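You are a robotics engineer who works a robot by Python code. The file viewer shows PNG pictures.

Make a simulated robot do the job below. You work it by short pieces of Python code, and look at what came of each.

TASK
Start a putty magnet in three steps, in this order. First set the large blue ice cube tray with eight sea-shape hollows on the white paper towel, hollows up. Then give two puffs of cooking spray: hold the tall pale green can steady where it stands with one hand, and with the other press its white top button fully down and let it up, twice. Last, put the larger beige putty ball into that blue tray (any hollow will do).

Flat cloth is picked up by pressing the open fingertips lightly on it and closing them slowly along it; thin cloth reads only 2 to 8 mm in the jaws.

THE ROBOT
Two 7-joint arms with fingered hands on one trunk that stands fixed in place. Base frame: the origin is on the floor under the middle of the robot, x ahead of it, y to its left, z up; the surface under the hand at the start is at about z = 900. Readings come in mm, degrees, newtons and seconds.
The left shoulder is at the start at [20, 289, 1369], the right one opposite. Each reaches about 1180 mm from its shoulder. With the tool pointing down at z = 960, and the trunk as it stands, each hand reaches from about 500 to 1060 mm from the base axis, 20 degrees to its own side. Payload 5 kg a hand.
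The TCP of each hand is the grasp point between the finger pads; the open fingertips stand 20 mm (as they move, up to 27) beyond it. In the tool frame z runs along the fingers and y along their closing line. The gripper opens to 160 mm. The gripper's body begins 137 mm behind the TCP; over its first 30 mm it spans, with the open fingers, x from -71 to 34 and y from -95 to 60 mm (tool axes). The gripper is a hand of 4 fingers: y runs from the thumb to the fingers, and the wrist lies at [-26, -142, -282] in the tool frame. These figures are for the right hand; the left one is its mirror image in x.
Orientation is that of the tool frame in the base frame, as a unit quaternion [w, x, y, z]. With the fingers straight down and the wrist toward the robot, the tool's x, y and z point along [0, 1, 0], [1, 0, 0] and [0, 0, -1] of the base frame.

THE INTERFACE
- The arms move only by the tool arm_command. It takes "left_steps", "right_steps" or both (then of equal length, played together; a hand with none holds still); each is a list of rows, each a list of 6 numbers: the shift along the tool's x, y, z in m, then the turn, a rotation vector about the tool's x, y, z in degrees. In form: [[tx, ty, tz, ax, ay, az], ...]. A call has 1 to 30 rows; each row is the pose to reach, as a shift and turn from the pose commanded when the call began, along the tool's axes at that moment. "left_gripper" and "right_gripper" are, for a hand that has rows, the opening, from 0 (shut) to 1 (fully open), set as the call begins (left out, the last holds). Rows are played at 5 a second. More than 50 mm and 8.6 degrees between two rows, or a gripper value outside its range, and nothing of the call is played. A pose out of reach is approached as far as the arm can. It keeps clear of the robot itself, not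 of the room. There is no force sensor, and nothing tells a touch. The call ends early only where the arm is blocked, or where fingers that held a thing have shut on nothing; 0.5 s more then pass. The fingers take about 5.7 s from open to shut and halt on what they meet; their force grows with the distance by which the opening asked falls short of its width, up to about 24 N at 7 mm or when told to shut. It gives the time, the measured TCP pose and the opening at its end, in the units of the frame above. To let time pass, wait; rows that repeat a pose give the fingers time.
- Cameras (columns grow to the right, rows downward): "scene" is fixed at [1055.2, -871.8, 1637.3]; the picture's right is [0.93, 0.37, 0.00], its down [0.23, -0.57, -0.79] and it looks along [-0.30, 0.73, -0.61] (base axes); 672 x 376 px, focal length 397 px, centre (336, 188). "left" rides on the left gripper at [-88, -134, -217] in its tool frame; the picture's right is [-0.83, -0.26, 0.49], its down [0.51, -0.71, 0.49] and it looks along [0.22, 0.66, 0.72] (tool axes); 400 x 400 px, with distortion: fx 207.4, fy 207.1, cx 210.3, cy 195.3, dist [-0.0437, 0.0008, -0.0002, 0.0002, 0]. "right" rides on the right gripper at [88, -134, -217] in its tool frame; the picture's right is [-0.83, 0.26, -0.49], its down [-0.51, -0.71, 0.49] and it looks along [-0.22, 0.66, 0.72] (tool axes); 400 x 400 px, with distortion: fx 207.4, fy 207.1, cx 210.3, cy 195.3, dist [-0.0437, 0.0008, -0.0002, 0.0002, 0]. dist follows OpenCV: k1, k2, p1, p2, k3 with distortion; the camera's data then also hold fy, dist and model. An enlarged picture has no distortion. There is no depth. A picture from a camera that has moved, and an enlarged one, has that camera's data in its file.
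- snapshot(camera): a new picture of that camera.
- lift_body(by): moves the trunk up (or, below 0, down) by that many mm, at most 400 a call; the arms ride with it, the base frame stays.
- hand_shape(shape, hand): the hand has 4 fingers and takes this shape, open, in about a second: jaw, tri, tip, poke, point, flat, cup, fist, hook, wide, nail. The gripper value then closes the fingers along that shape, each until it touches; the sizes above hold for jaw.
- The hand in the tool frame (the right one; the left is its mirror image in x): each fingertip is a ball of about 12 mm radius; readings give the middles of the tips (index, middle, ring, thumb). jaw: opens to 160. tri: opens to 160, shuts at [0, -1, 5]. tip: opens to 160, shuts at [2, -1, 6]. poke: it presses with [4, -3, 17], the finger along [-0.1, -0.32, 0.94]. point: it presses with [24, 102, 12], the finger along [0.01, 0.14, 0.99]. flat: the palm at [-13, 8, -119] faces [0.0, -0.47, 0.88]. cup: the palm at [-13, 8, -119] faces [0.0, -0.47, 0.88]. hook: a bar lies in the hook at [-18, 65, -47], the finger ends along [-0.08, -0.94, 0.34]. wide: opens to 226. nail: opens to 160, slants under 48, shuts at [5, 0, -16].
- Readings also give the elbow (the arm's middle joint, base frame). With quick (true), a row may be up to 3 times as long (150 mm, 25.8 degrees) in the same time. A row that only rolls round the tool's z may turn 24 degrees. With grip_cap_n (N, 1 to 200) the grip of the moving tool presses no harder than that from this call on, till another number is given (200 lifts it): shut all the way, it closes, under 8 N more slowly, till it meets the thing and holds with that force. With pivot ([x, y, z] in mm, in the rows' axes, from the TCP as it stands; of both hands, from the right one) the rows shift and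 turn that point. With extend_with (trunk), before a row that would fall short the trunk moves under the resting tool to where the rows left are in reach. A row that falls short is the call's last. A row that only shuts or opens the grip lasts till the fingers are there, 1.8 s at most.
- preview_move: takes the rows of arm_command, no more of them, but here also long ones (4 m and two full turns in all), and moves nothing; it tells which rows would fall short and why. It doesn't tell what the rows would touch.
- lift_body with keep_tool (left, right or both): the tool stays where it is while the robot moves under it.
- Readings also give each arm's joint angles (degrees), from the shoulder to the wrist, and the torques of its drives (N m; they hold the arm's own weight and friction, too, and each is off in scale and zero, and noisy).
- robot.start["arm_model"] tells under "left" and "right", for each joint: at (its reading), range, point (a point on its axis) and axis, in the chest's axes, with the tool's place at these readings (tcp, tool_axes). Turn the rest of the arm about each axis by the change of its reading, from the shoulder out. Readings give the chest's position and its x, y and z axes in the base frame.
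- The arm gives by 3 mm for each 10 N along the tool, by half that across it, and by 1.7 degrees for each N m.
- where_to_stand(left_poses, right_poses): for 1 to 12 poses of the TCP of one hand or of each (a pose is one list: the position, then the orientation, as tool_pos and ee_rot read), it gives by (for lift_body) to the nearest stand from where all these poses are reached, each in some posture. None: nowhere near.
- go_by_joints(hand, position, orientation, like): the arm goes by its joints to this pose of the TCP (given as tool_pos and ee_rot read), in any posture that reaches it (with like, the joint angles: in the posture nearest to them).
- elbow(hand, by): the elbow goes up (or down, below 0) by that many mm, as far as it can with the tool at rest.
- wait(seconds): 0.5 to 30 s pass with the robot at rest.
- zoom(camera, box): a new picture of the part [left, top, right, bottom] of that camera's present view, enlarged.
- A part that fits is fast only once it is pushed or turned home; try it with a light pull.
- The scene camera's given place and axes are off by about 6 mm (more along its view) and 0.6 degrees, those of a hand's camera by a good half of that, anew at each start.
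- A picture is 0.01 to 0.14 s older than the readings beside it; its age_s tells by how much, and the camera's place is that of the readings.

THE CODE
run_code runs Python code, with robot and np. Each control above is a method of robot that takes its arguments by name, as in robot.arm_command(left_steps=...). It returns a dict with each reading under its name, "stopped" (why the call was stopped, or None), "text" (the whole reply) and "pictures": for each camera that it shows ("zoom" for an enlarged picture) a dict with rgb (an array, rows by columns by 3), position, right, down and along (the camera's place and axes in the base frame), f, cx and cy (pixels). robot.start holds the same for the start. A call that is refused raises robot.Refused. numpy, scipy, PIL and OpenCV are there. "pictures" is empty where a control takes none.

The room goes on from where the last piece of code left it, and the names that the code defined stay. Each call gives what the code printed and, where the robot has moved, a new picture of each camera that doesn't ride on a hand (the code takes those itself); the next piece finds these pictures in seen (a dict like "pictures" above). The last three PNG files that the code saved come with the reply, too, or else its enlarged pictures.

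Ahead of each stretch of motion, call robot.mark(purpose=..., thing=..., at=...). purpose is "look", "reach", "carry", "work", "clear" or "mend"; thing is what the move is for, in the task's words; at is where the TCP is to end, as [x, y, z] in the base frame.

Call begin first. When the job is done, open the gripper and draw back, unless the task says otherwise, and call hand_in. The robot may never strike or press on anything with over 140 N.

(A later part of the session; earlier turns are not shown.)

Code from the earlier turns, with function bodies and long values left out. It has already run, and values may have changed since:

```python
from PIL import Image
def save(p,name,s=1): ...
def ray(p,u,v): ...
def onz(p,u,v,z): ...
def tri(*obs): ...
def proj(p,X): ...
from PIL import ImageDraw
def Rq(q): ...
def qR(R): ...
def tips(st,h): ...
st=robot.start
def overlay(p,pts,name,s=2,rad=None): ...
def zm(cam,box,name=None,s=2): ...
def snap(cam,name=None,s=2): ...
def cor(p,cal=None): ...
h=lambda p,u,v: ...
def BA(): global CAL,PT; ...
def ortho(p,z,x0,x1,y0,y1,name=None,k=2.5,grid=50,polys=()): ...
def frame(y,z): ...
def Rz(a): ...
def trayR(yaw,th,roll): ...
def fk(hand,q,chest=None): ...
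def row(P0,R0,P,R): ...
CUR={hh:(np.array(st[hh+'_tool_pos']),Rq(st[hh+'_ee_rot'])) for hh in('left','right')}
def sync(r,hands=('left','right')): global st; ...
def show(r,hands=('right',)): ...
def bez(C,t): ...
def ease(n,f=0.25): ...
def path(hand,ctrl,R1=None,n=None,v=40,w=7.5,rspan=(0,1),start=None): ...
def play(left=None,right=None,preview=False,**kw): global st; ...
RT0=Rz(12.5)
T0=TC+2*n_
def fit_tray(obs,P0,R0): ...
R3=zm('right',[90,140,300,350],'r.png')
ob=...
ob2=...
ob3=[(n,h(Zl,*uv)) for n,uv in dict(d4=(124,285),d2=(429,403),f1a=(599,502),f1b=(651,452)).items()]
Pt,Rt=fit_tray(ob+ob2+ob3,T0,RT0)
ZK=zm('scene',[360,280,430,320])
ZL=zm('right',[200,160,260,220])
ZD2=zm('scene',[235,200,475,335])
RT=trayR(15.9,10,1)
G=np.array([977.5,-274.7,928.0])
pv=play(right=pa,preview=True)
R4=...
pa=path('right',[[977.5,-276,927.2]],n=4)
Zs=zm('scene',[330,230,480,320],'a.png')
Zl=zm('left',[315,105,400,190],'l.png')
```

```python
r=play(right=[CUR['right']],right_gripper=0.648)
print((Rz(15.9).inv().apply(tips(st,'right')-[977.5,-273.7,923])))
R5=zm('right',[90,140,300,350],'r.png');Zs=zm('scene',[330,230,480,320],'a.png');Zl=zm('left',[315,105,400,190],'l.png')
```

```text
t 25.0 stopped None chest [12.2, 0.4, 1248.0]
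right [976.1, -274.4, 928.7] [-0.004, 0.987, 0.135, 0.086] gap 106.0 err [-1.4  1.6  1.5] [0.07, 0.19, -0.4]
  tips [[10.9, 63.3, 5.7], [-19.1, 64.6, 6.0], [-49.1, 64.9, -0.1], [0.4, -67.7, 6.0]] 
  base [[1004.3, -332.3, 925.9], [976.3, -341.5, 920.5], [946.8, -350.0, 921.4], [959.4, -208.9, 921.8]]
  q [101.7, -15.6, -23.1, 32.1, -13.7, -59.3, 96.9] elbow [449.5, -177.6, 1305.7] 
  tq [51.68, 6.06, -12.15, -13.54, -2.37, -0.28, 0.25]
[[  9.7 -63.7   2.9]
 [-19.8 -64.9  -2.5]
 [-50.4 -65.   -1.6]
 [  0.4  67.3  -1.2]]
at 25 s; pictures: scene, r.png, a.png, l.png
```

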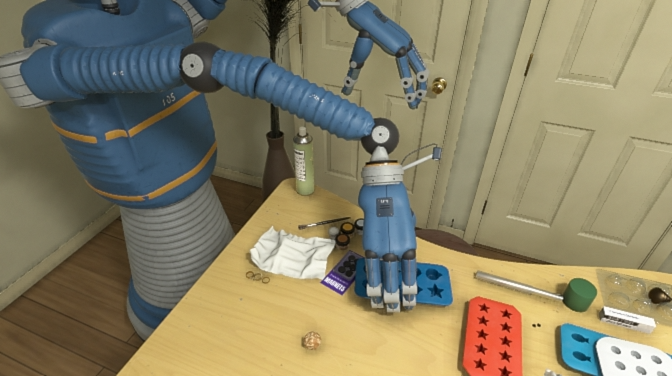

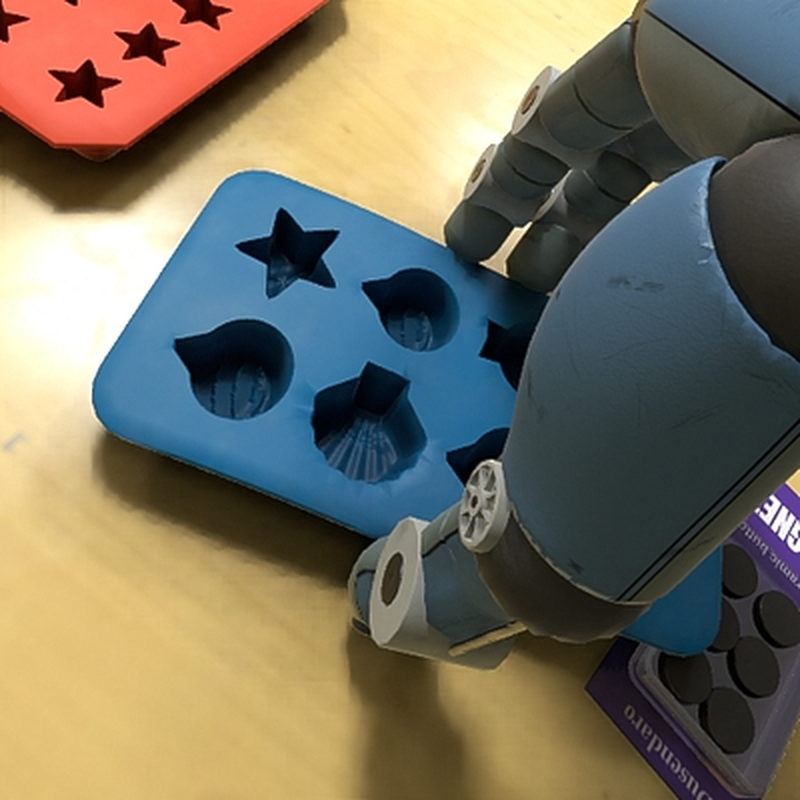

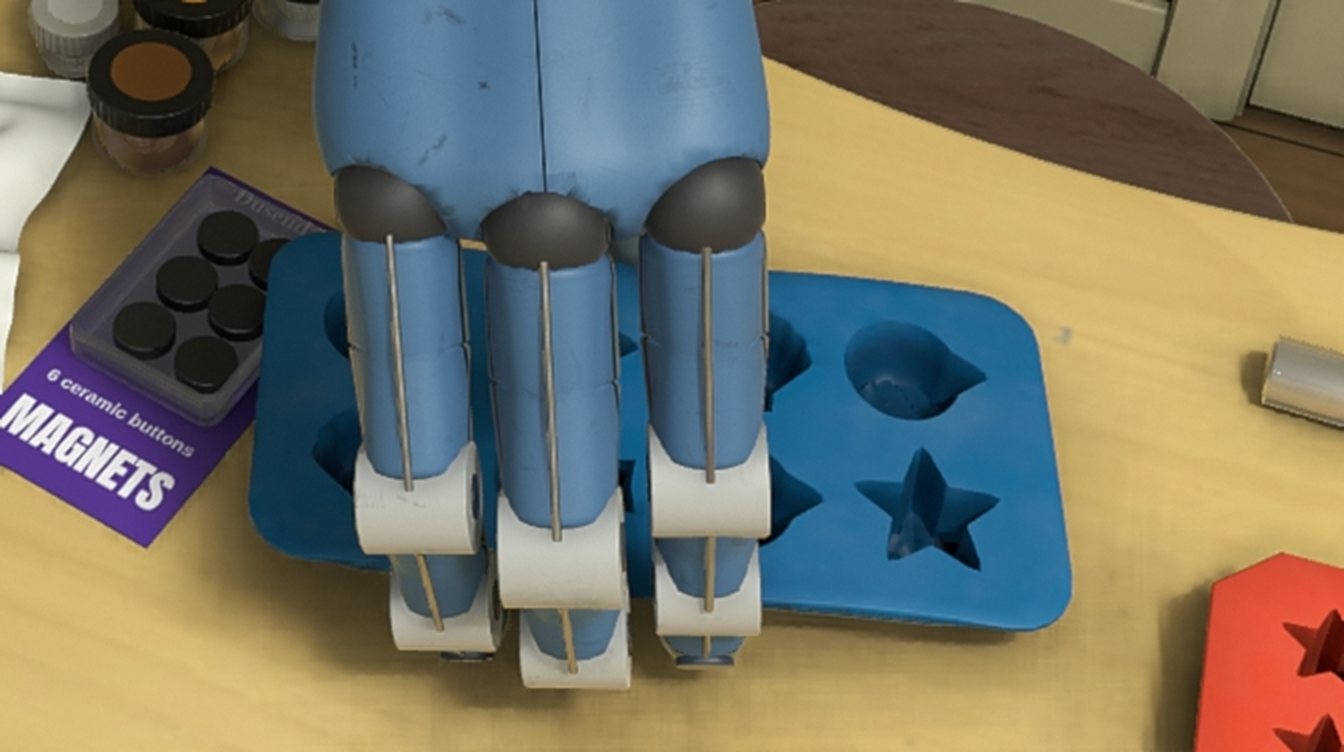

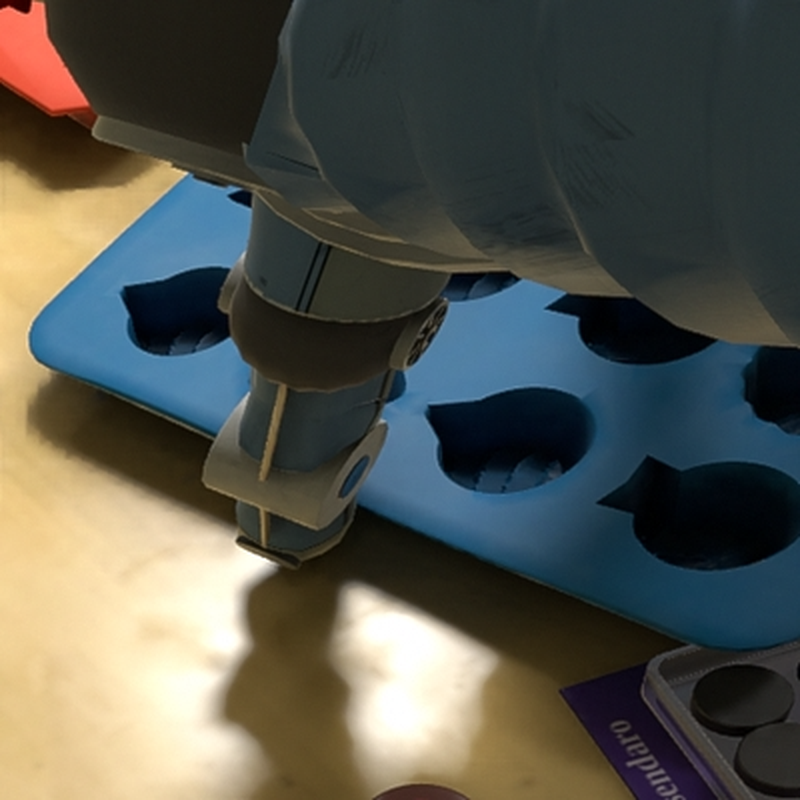

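```python
robot.mark(purpose='carry',thing='large blue ice cube tray',at=[695,-280,935])
P=CUR['right'][0]
r=play(right=path('right',[P+[0,0,18]],n=4))
R6=zm('right',[90,140,300,350],'r.png');Zs=zm('scene',[330,225,480,315],'a.png');Zl=zm('left',[315,105,400,190],'l.png')
```

```text
t 26.5 stopped None chest [12.7, -0.0, 1247.9]
right [977.2, -274.7, 945.1] [-0.004, 0.987, 0.135, 0.085] gap 106.8 err [-0.3  1.3 -0.1] [0.06, 0.3, -0.4]
  tips [[10.9, 63.3, 5.7], [-20.1, 65.1, 6.3], [-49.1, 64.9, -0.1], [0.2, -69.8, 5.1]] 
  base [[1005.4, -332.6, 942.3], [976.6, -342.6, 936.5], [947.9, -350.3, 937.9], [959.6, -207.2, 939.1]]
  q [103.0, -15.7, -22.9, 32.4, -13.5, -60.2, 96.1] elbow [451.8, -183.9, 1315.5] 
  tq [54.58, 4.95, -11.88, -14.67, -2.28, 0.26, 0.27]
at 26 s; pictures: scene, r.png, a.png, l.png
```

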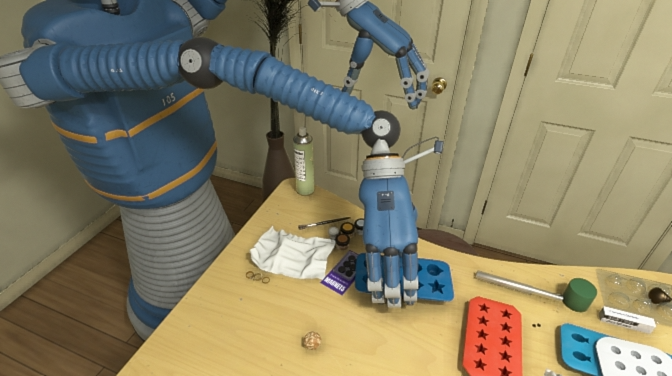

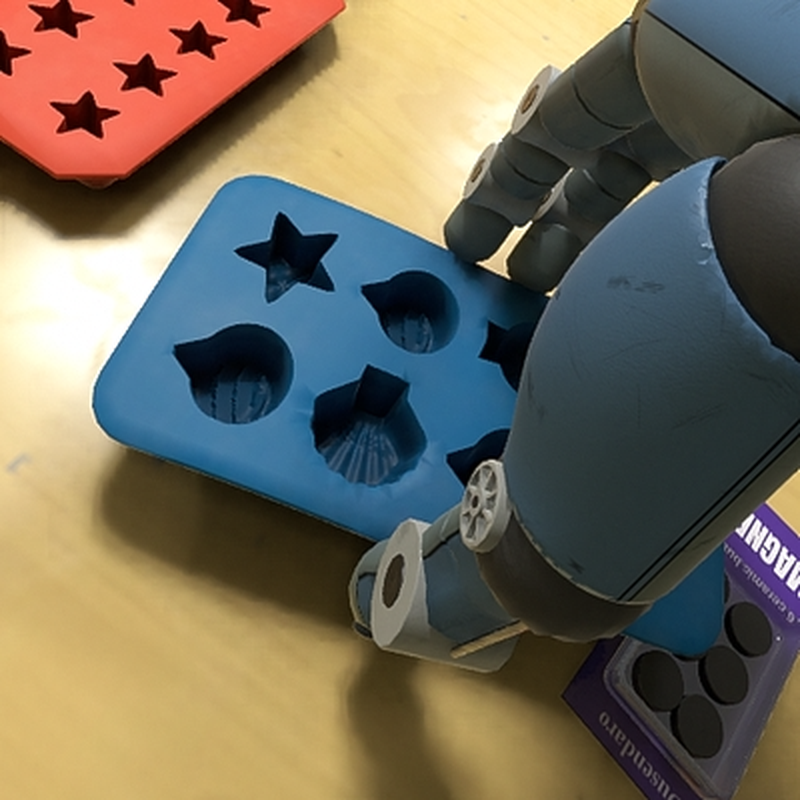

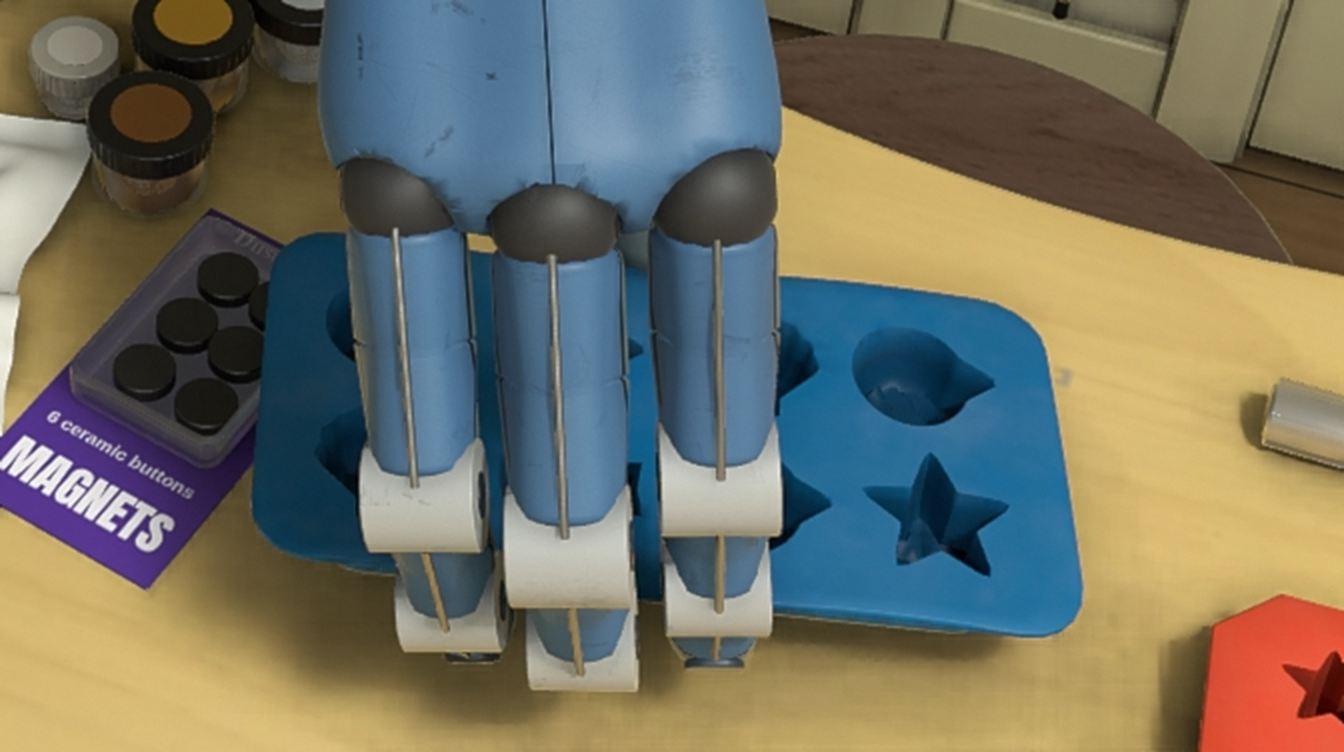

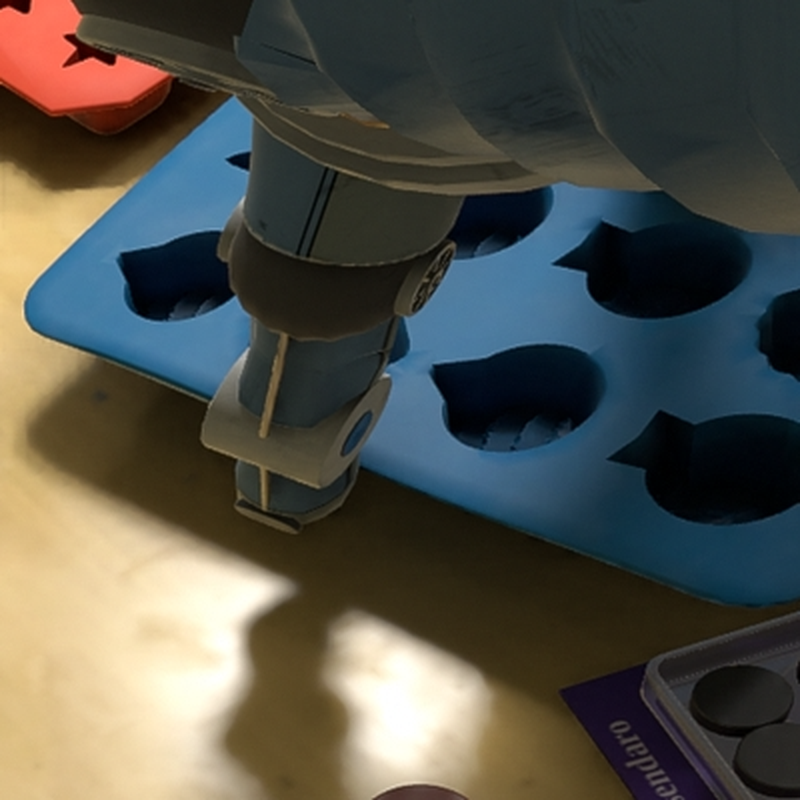

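```python
P=CUR['right'][0]
RP=trayR(1.0,11,1)
TP=np.array([696,-284,962.])
pa=path('right',[P+[-10,0,70],TP+[10,0,60],TP],RP,v=30)
pv=play(right=pa,preview=True)
if 'every row is in reach' in pv['text']:
    r=play(right=pa,right_gripper=0.627)
    R7=zm('right',[60,130,330,400],'r.png');Zs=zm('scene',[225,200,385,300],'a.png');Zl=snap('left','l.png')
```

```text
15 rows: every row is in reach
right fingertips at the last pose, as now bent (base frame): [[708.0, -346.0, 961.0], [678.0, -348.0, 955.0], [648.0, -349.0, 955.0], [695.0, -214.0, 957.0]]
t 27.3 stopped stopped in row 2 (right hand): the held thing left the tool; the commanded pose is now the measured one chest [12.1, 0.3, 1248.0]
right [972.9, -276.0, 958.0] [-0.004, 0.987, 0.132, 0.086] gap 98.3 err [276.9   8.   -4. ] [-0.01, 1.17, 14.14]
  tips [[10.9, 61.9, 6.2], [-19.9, 61.8, 5.9], [-49.3, 62.9, -0.5], [-0.7, -63.1, 4.6]] 
  base [[1000.5, -332.7, 954.7], [971.1, -340.6, 949.7], [942.4, -349.5, 951.0], [956.5, -215.1, 952.4]]
  q [104.6, -16.2, -22.8, 34.3, -13.2, -60.2, 96.3] elbow [447.9, -177.4, 1327.8] 
  tq [52.65, 5.43, -11.95, -14.24, -2.2, 0.19, 0.36]
time_s: 27.3
left_tool_pos: [794.5, 85.2, 1182.1]
left_ee_rot: [-0.001, 0.707, 0.707, -0.002]
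left_finger_gap: 159.6
left_shape: jaw
left_fingertips: [[-11.7, 91.1, 4.7], [19.1, 92.5, 6.0], [48.5, 93.2, -0.1], [-0.1, -92.8, 3.0]]
left_joint angles: [133.3, 18.1, 53.6, 85.1, 100.1, 56.5, -117.9]
left_joint torques: [44.3, -4.03, 28.17, -26.14, -2.55, -2.43, 0.58]
left_elbow: [347.7, 402.0, 1531.9]
right_tool_pos: [972.9, -276.0, 958.0]
right_ee_rot: [-0.004, 0.987, 0.132, 0.086]
right_finger_gap: 98.3
right_shape: jaw
right_fingertips: [[10.9, 61.9, 6.2], [-19.9, 61.8, 5.9], [-49.3, 62.9, -0.5], [-0.7, -63.1, 4.6]]
right_joint angles: [104.6, -16.2, -22.8, 34.3, -13.2, -60.2, 96.3]
right_joint torques: [52.65, 5.43, -11.95, -14.24, -2.2, 0.19, 0.36]
right_elbow: [447.9, -177.4, 1327.8]
right joints allow a turn about the tool's z of: [0.0, -130.0]
trunk travel left (down, up): [-250.0, 440.0]
chest position: [12.1, 0.3, 1248.0]
chest axes: [[1.0, 0.0, -0.0095], [0.0, 1.0, -0.0004], [0.0095, 0.0004, 1.0]]
stopped in row 2 (right hand): the held thing left the tool; the commanded pose is now the measured one
at 27 s; pictures: scene, r.png, a.png, l.png
```

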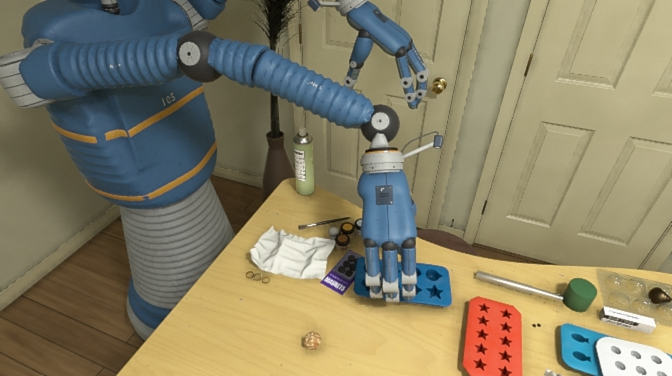

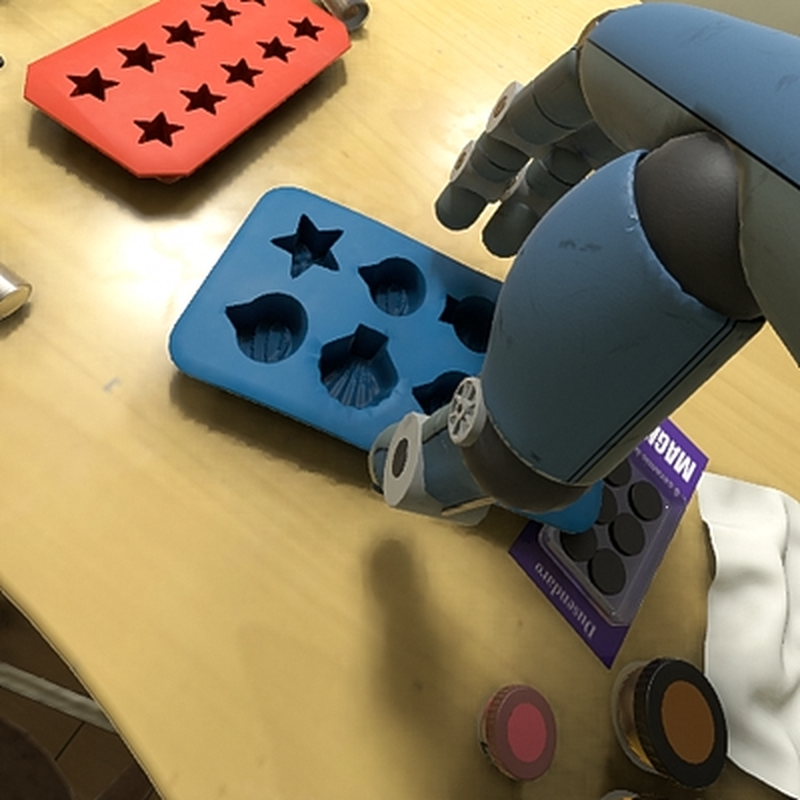

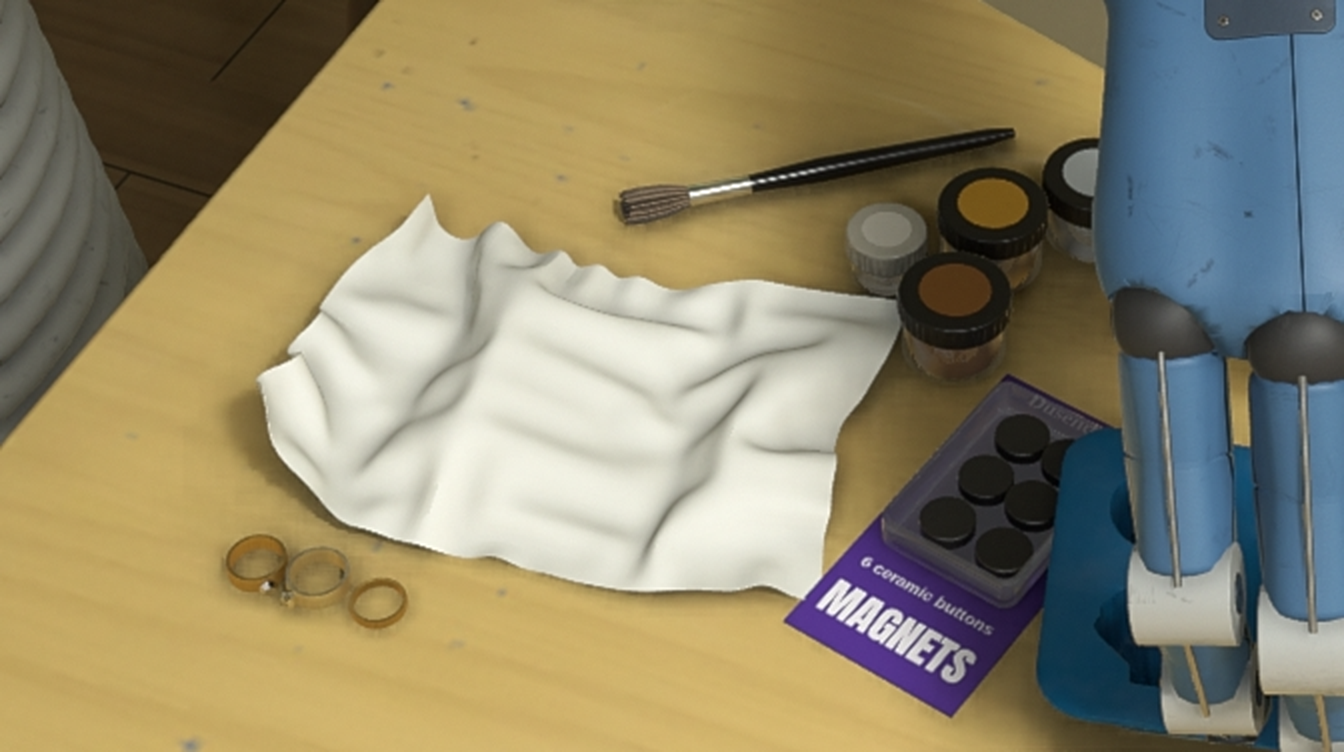

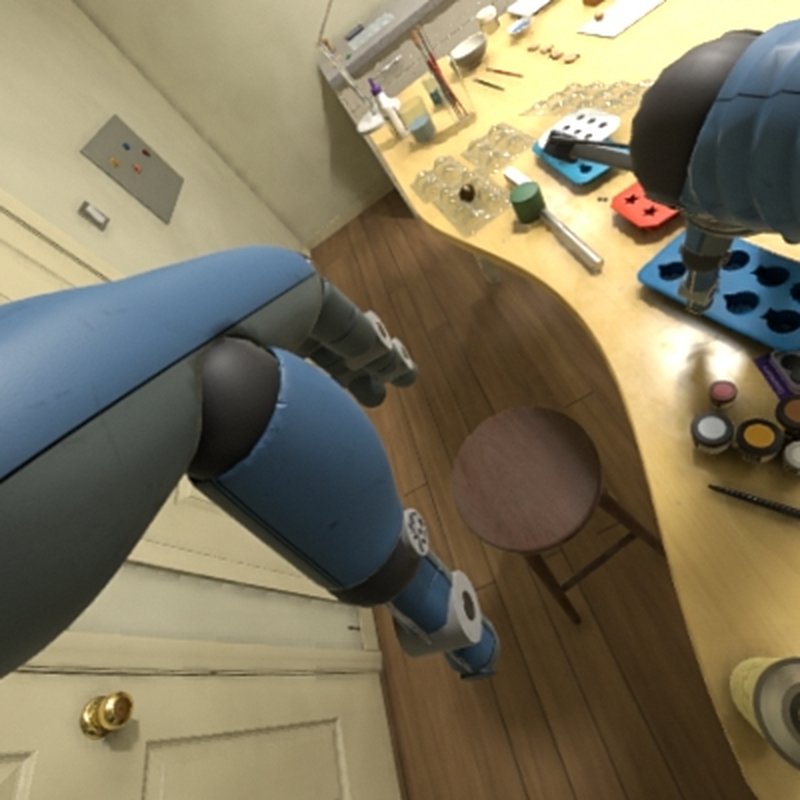

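```python
sync(st,('right',))
def crop(p,box,name,k=8,circ=(),pts=()):
    im=Image.fromarray(p['rgb']).crop(box);im=im.resize((im.width*k,im.height*k),Image.BICUBIC)
    im=im.point(lambda v:min(255,int(255*(v/255)**0.6)));d=ImageDraw.Draw(im);q=cor(p)
    for X in circ:
        u,v=(proj(q,X)[0]-box[:2])*k;r=12*q['f']/((np.array(X)-q['position'])@q['along'])*k;d.ellipse([u-r,v-r,u+r,v+r],outline='red')
    for X in pts:
        u,v=(proj(q,X)[0]-box[:2])*k;d.ellipse([u-2,v-2,u+2,v+2],outline='yellow')
    im.save(name)
crop(R6,(200,80,300,170),'a.png',circ=[[1005.4,-332.6,942.3],[976.6,-342.6,936.5]])
crop(R4,(200,80,300,170),'b.png',circ=[[1010.1,-340.0,925.8],[981.5,-347.9,921.0]])
R8=zm('right',[110,185,240,315],'r.png')
Zs=zm('scene',[330,230,480,320])
```

```text
at 27 s; pictures: a.png, b.png, r.png
```

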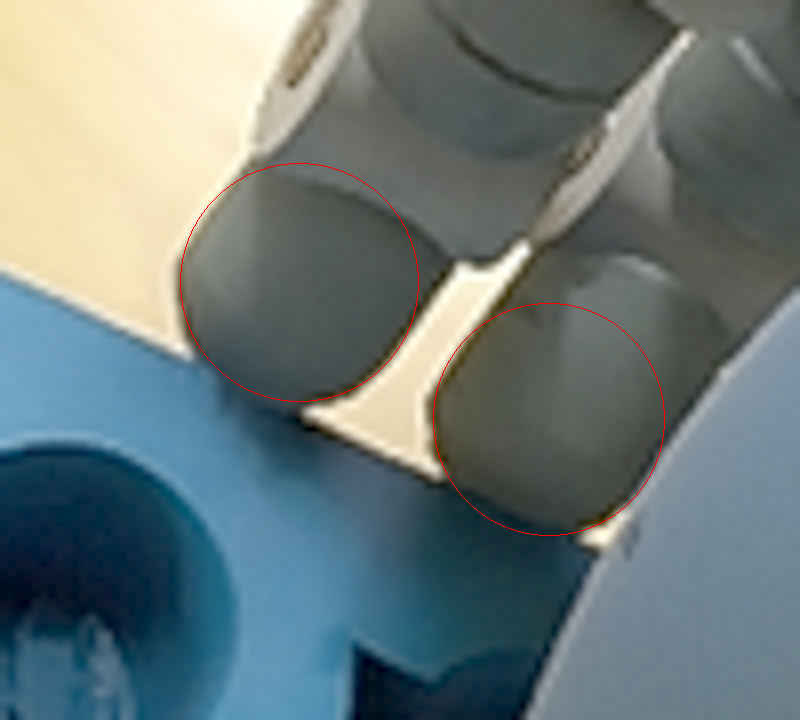

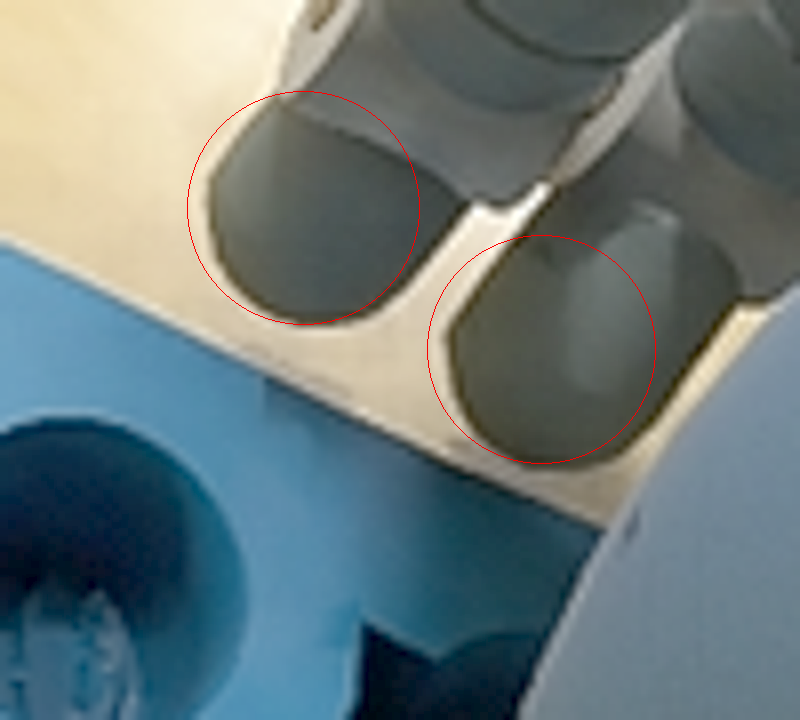

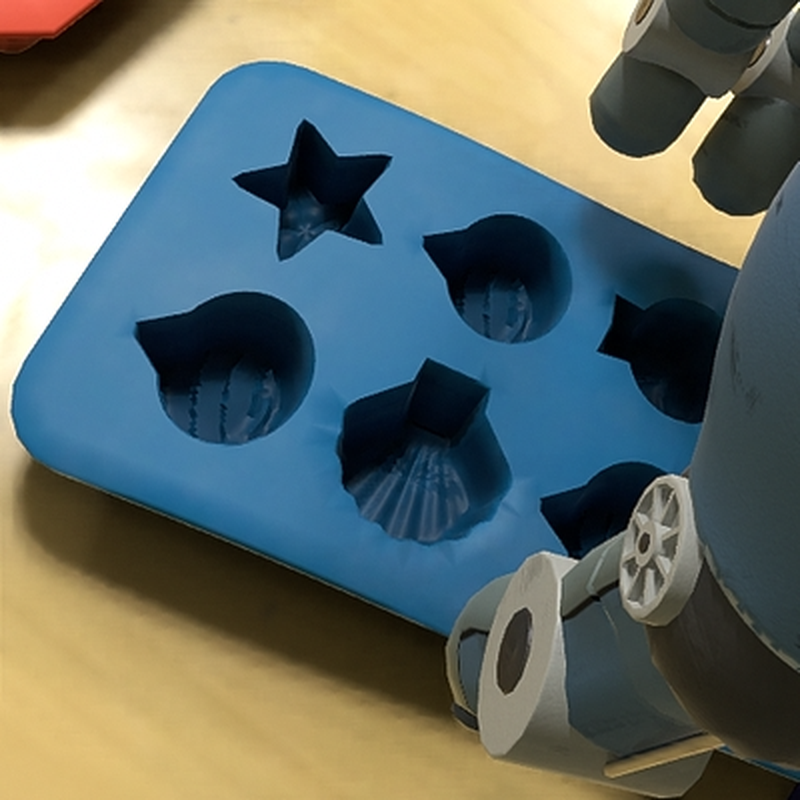

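```python
ob2=[(n,h(R8,*uv)) for n,uv in dict(d4=(135,324),d3=(422,237),d2=(539,499),s1=(279,261),s2=(232,180),s3=(304,119),s4=(392,156),s5=(383,245),f2a=(597,349),f2b=(616,293),sh3a=(490,389),sh3b=(427,357)).items()]
Pt,Rt=fit_tray(ob2,T0,RT0)
yaw=Rt.as_euler('ZYX',degrees=True)[0]+0.4
Ct=Pt+[-0.8,0.1,0]
RT=trayR(yaw+0.35,10,1)
G=np.r_[Ct[:2],924.0]+Rz(yaw).apply([5.5,-2.6,0])
print(yaw,G)
robot.mark(purpose='mend',thing='large blue ice cube tray',at=list(G))
p1=path('right',[G+[0,0,30]],RT,n=4);p2=path('right',[G],RT,n=5,start=p1[-1])
pv=play(right=p1+p2,preview=True)
if 'every row is in reach' in pv['text'] and abs(yaw-16)<3:
    r=play(right=p1+p2,right_gripper=0.81)
    print((Rz(yaw).inv().apply(tips(st,'right')-np.r_[Ct[:2],923])))
    R4=zm('right',[90,140,300,350],'r.png');Zs=zm('scene',[330,230,480,320],'a.png');Zl=zm('left',[315,105,400,190],'l.png')
```

```text
tray [ 977.2 -272.5  923.3] ZYX [13.5  0.3 -0.7] rms 0.21
13.901783732055318 [ 982.4 -273.6  924. ]
9 rows: every row is in reach
right fingertips at the last pose, as now bent (base frame): [[1010.0, -329.0, 921.0], [980.0, -337.0, 916.0], [952.0, -345.0, 916.0], [968.0, -211.0, 918.0]]
t 29.6 stopped None chest [12.8, -0.0, 1248.0]
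right [983.4, -272.1, 923.1] [-0.001, 0.989, 0.121, 0.083] gap 128.8 err [ 1.   1.5 -0.9] [-0.17, 0.51, -0.4]
  tips [[11.2, 76.9, 6.1], [-19.5, 77.0, 6.0], [-49.2, 77.8, -0.5], [-0.5, -79.1, 4.6]] 
  base [[1013.5, -343.9, 920.3], [984.2, -351.4, 915.4], [954.9, -359.4, 916.9], [964.7, -195.3, 917.0]]
  q [96.0, -13.7, -23.9, 20.2, -13.9, -66.9, 97.2] elbow [462.1, -197.3, 1263.0] 
  tq [55.05, 4.18, -8.53, -14.68, -2.31, 0.08, 0.28]
[[ 18.8 -78.3  -2.7]
 [-11.5 -78.5  -7.6]
 [-41.8 -79.3  -6.1]
 [  7.1  77.6  -6. ]]
at 30 s; pictures: scene, r.png, a.png, l.png
```

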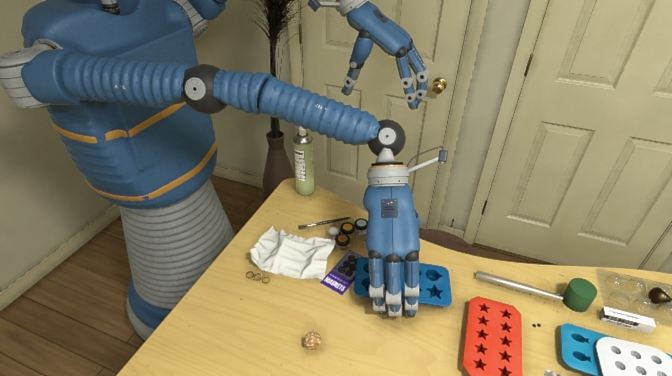

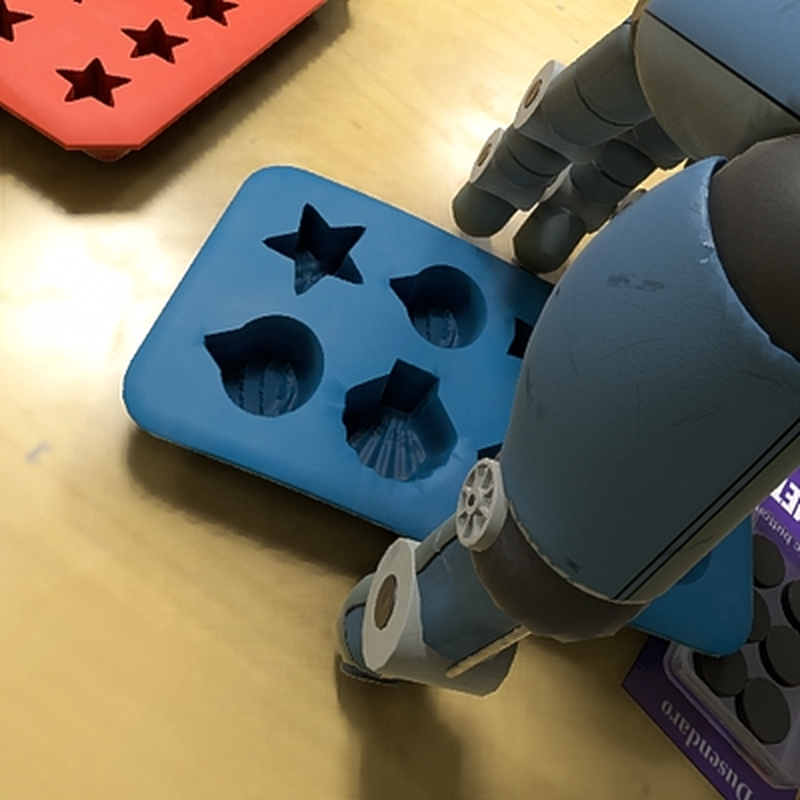

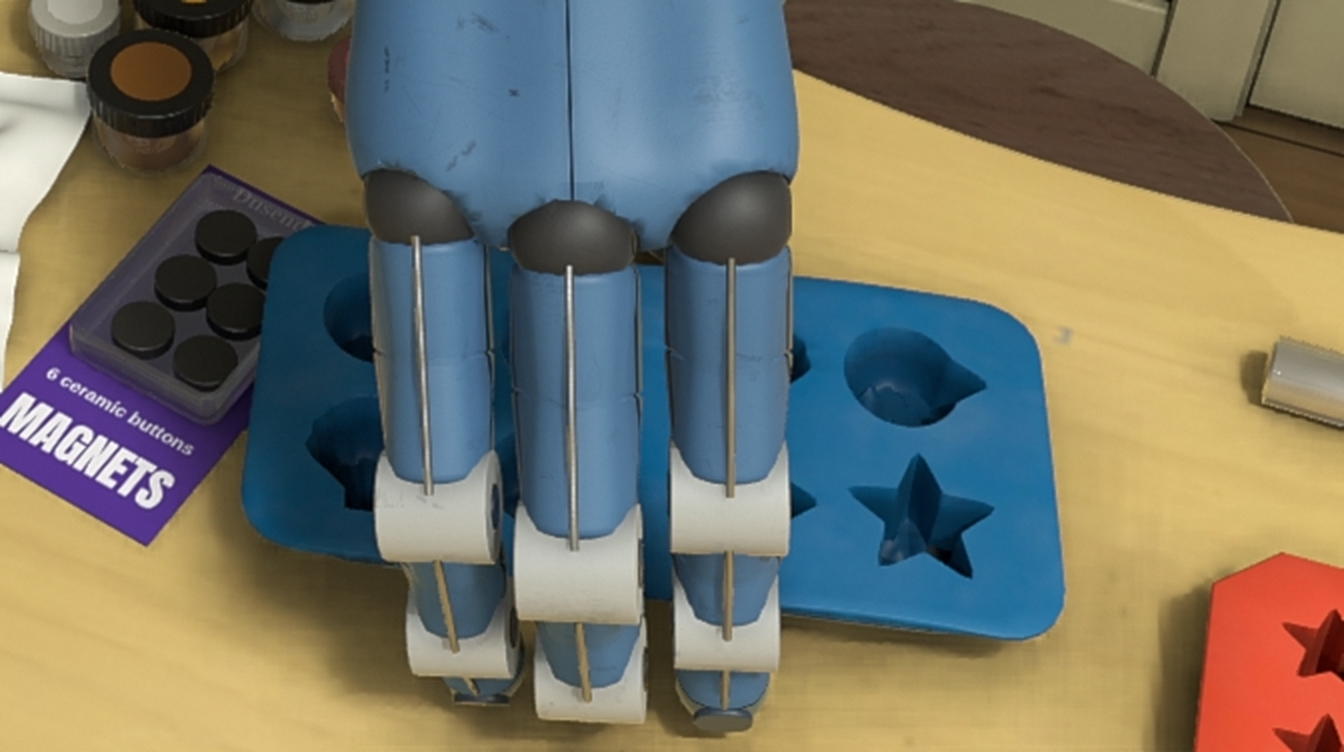

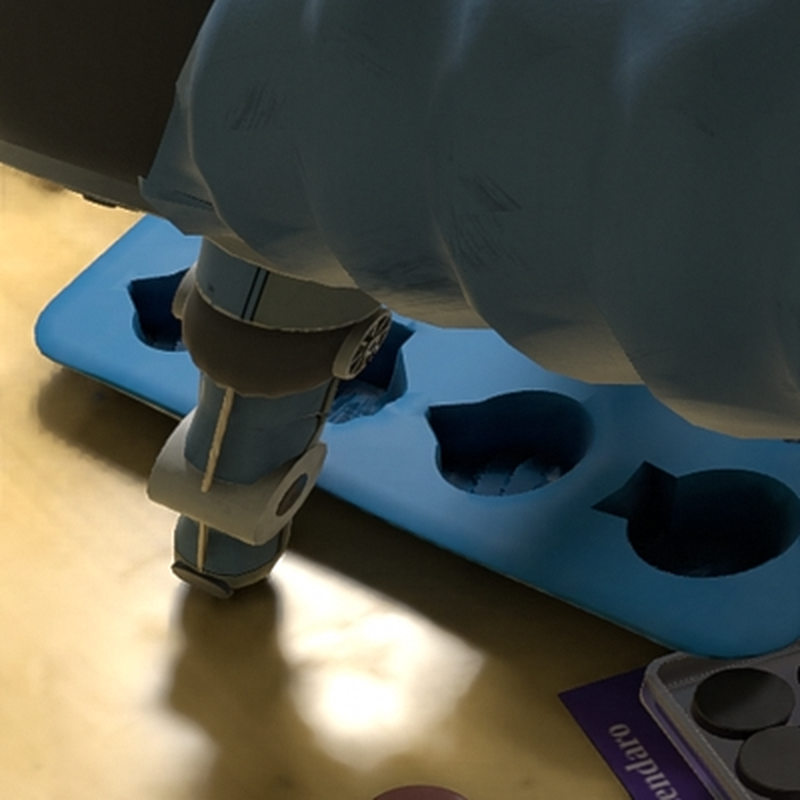

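```python
P=CUR['right'][0]
r=play(right=path('right',[P+[0,0.5,0.8]],n=6),right_gripper=0.648,grip_cap_n=9)
print((Rz(yaw).inv().apply(tips(st,'right')-np.r_[Ct[:2],923])))
R5=zm('right',[90,140,300,350],'r.png');Zs=zm('scene',[330,230,480,320],'a.png')
ZM=zm('right',[195,170,250,225]);crop(ZM,(0,0,400,400),'b.png',2,circ=tips(st,'right'))
```

```text
t 32.3 stopped None chest [12.6, 0.1, 1248.0]
right [983.4, -272.0, 923.3] [-0.002, 0.989, 0.121, 0.083] gap 107.6 err [ 1.   1.1 -1.5] [-0.05, 0.52, -0.39]
  tips [[11.0, 65.9, 5.8], [-19.7, 66.3, 5.7], [-47.9, 64.4, 0.1], [0.6, -67.2, 4.5]] 
  base [[1010.7, -333.2, 920.5], [981.4, -340.9, 915.5], [953.0, -346.0, 916.4], [968.6, -206.5, 917.9]]
  q [96.0, -13.7, -23.9, 20.3, -13.9, -66.8, 97.2] elbow [462.1, -197.3, 1263.0] 
  tq [54.08, 3.71, -8.86, -14.73, -2.35, 0.13, 0.3]
[[ 18.6 -67.2  -2.5]
 [-11.7 -67.7  -7.5]
 [-40.4 -65.8  -6.6]
 [  8.2  65.9  -5.1]]
at 32 s; pictures: scene, r.png, a.png, b.png
```

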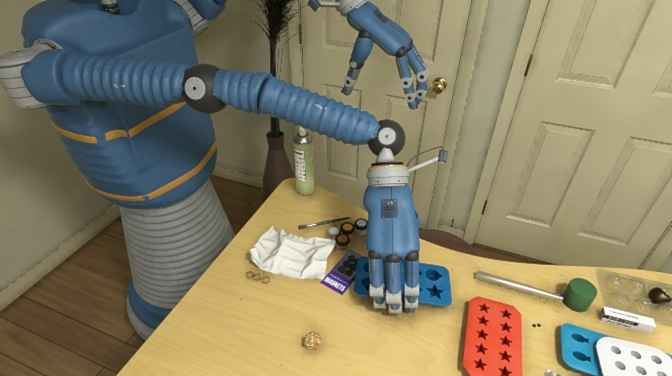

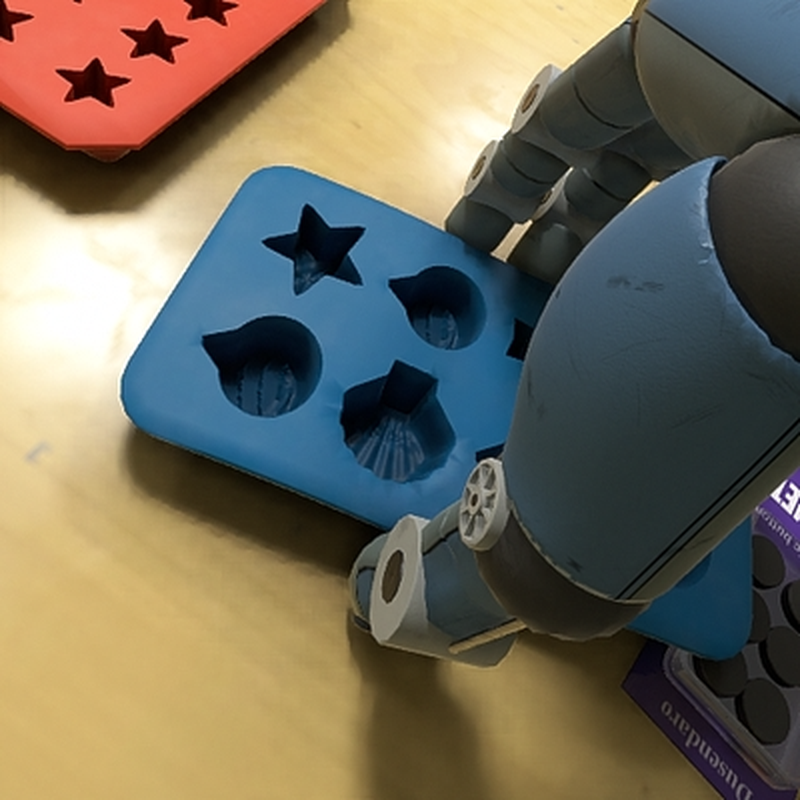

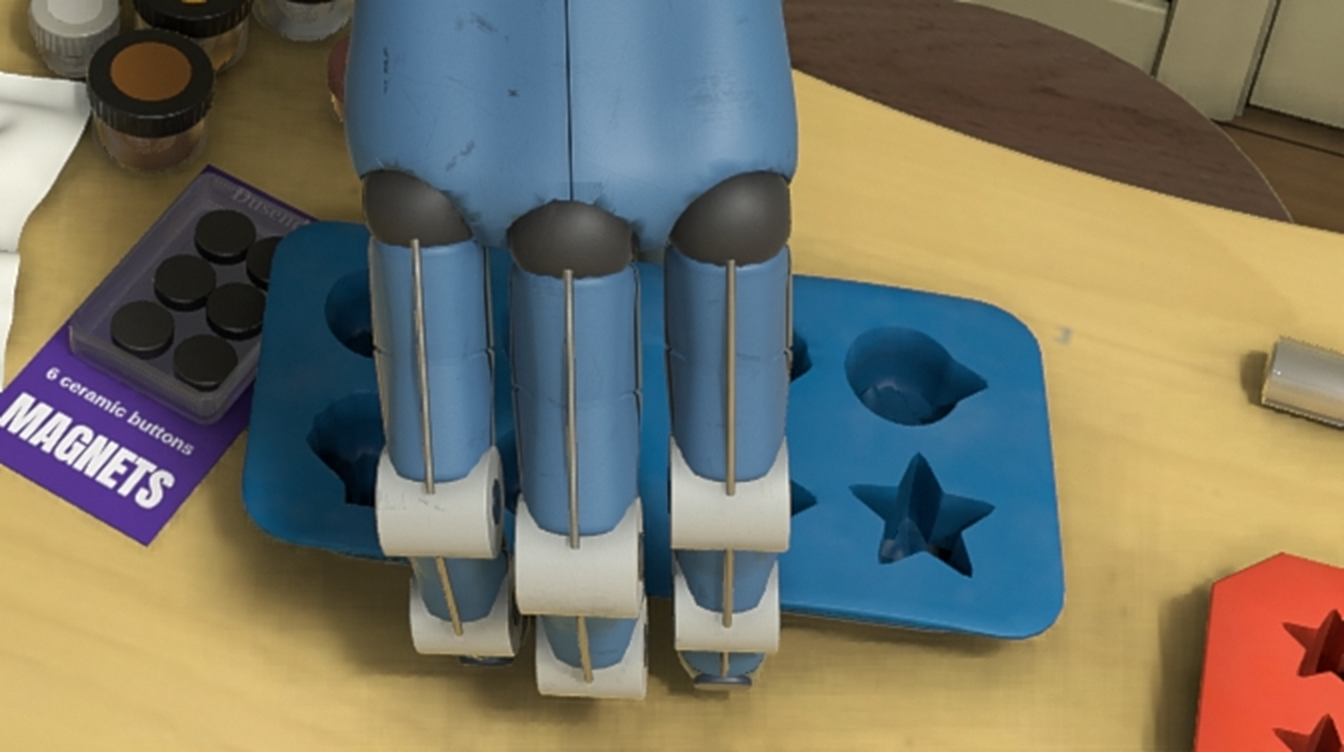

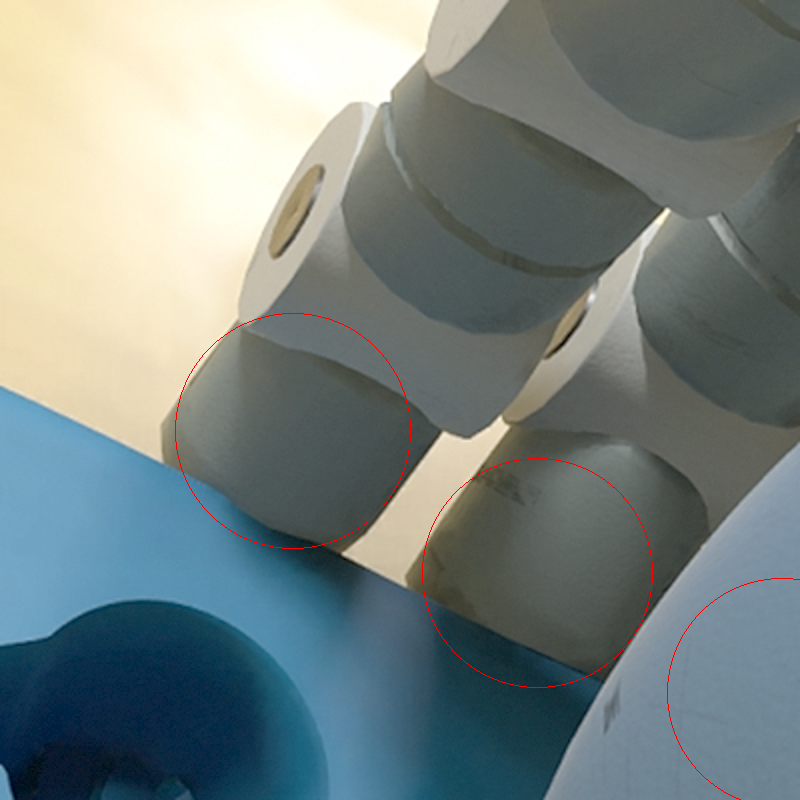

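```python
robot.mark(purpose='carry',thing='large blue ice cube tray',at=[702,-283,932])
P=CUR['right'][0]
GP=(np.array(st['right_tool_pos']),Rq(st['right_ee_rot']))
r=play(right=path('right',[P+[0,0,20]],n=4))
R6=zm('right',[90,140,300,350],'r.png')
ZM=zm('right',[195,170,250,225]);crop(ZM,(0,0,400,400),'b.png',2,circ=tips(st,'right'))
```

```text
t 33.6 stopped None chest [12.7, -0.0, 1247.9]
right [984.2, -270.4, 943.6] [-0.002, 0.989, 0.121, 0.083] gap 107.6 err [ 1.8  2.7 -1.2] [-0.05, 0.52, -0.39]
  tips [[11.0, 65.9, 5.8], [-19.7, 66.3, 5.7], [-47.9, 64.4, 0.1], [0.6, -67.2, 4.5]] 
  base [[1011.5, -331.6, 940.8], [982.2, -339.3, 935.8], [953.8, -344.4, 936.7], [969.4, -204.9, 938.2]]
  q [97.5, -13.7, -23.6, 20.4, -13.6, -67.8, 96.2] elbow [459.7, -197.1, 1274.5] 
  tq [55.26, 3.99, -9.36, -14.84, -2.45, 0.17, 0.31]
at 34 s; pictures: scene, r.png, b.png
```

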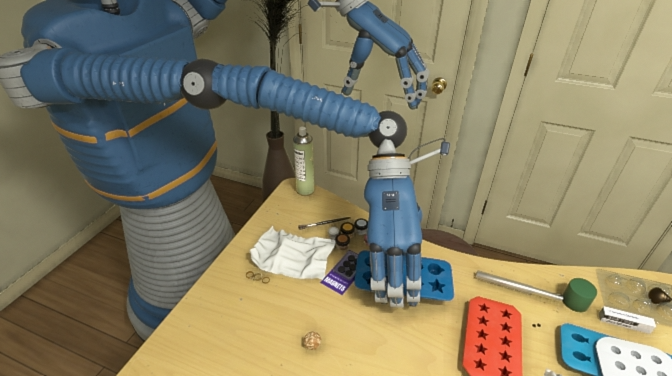

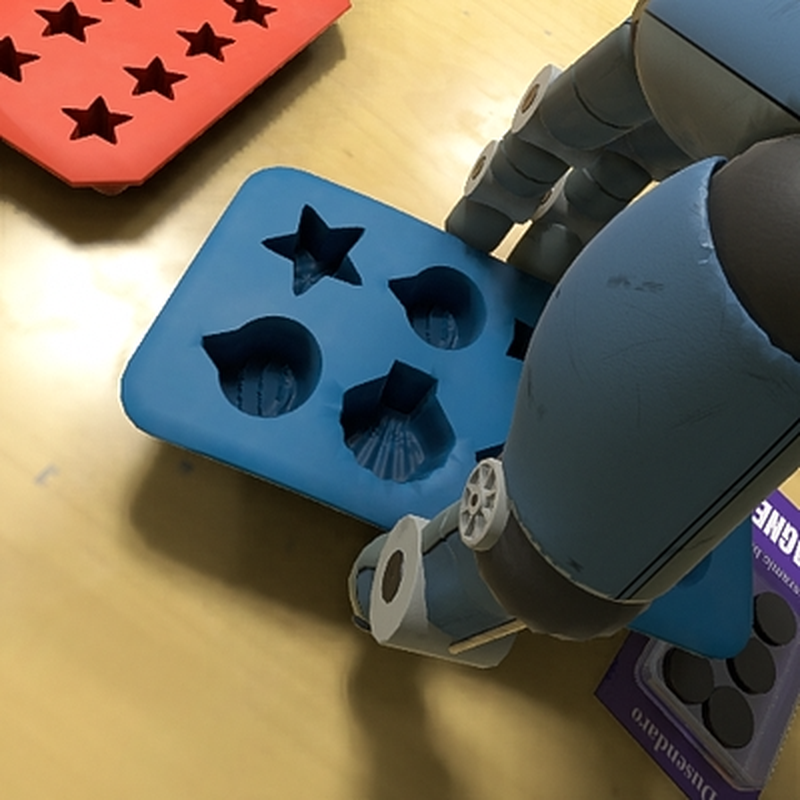

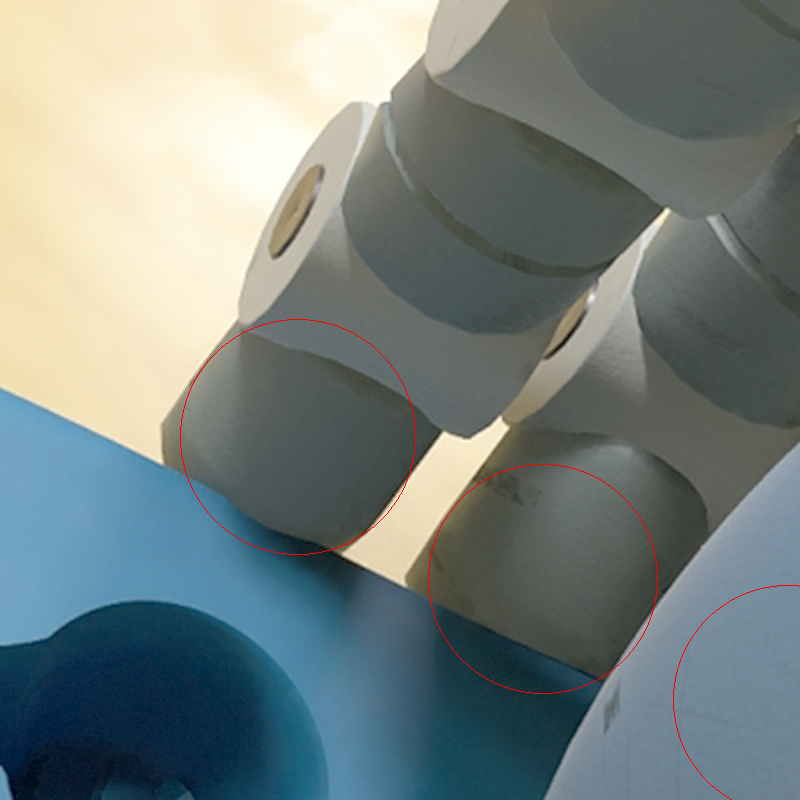

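```python
P=CUR['right'][0]
RP=trayR(1.0,9.7,1)
TP=np.array([703.5,-283,959.])
pa=path('right',[P+[-15,0,55],TP+[15,0,35],TP],RP,v=28)
pv=play(right=pa,preview=True)
if 'every row is in reach' in pv['text']:
    r=play(right=pa)
    R7=zm('right',[60,130,330,400],'r.png');Zs=zm('scene',[225,195,385,295],'a.png');Zl=snap('left','l.png')
```

```text
15 rows: every row is in reach
right fingertips at the last pose, as now bent (base frame): [[717.0, -348.0, 954.0], [686.0, -348.0, 949.0], [658.0, -348.0, 950.0], [703.0, -215.0, 951.0]]
t 37.7 stopped None chest [10.1, 0.4, 1247.7]
right [703.8, -281.6, 957.1] [0.007, 0.996, 0.011, 0.087] gap 107.5 err [ 0.3  1.4 -1.9] [0.1, -0.27, 0.19]
  tips [[11.0, 65.9, 5.8], [-19.7, 66.3, 5.7], [-47.9, 64.4, 0.1], [0.6, -67.2, 4.5]] 
  base [[717.0, -347.3, 954.3], [686.8, -348.4, 949.1], [658.0, -347.1, 949.7], [703.8, -214.5, 951.7]]
  q [136.6, -13.1, 7.5, 98.2, -49.1, -49.1, 143.8] elbow [342.9, -184.9, 1541.6] 
  tq [40.49, 8.79, -5.72, -11.29, -1.48, -2.15, 0.34]
at 38 s; pictures: scene, r.png, a.png, l.png
```

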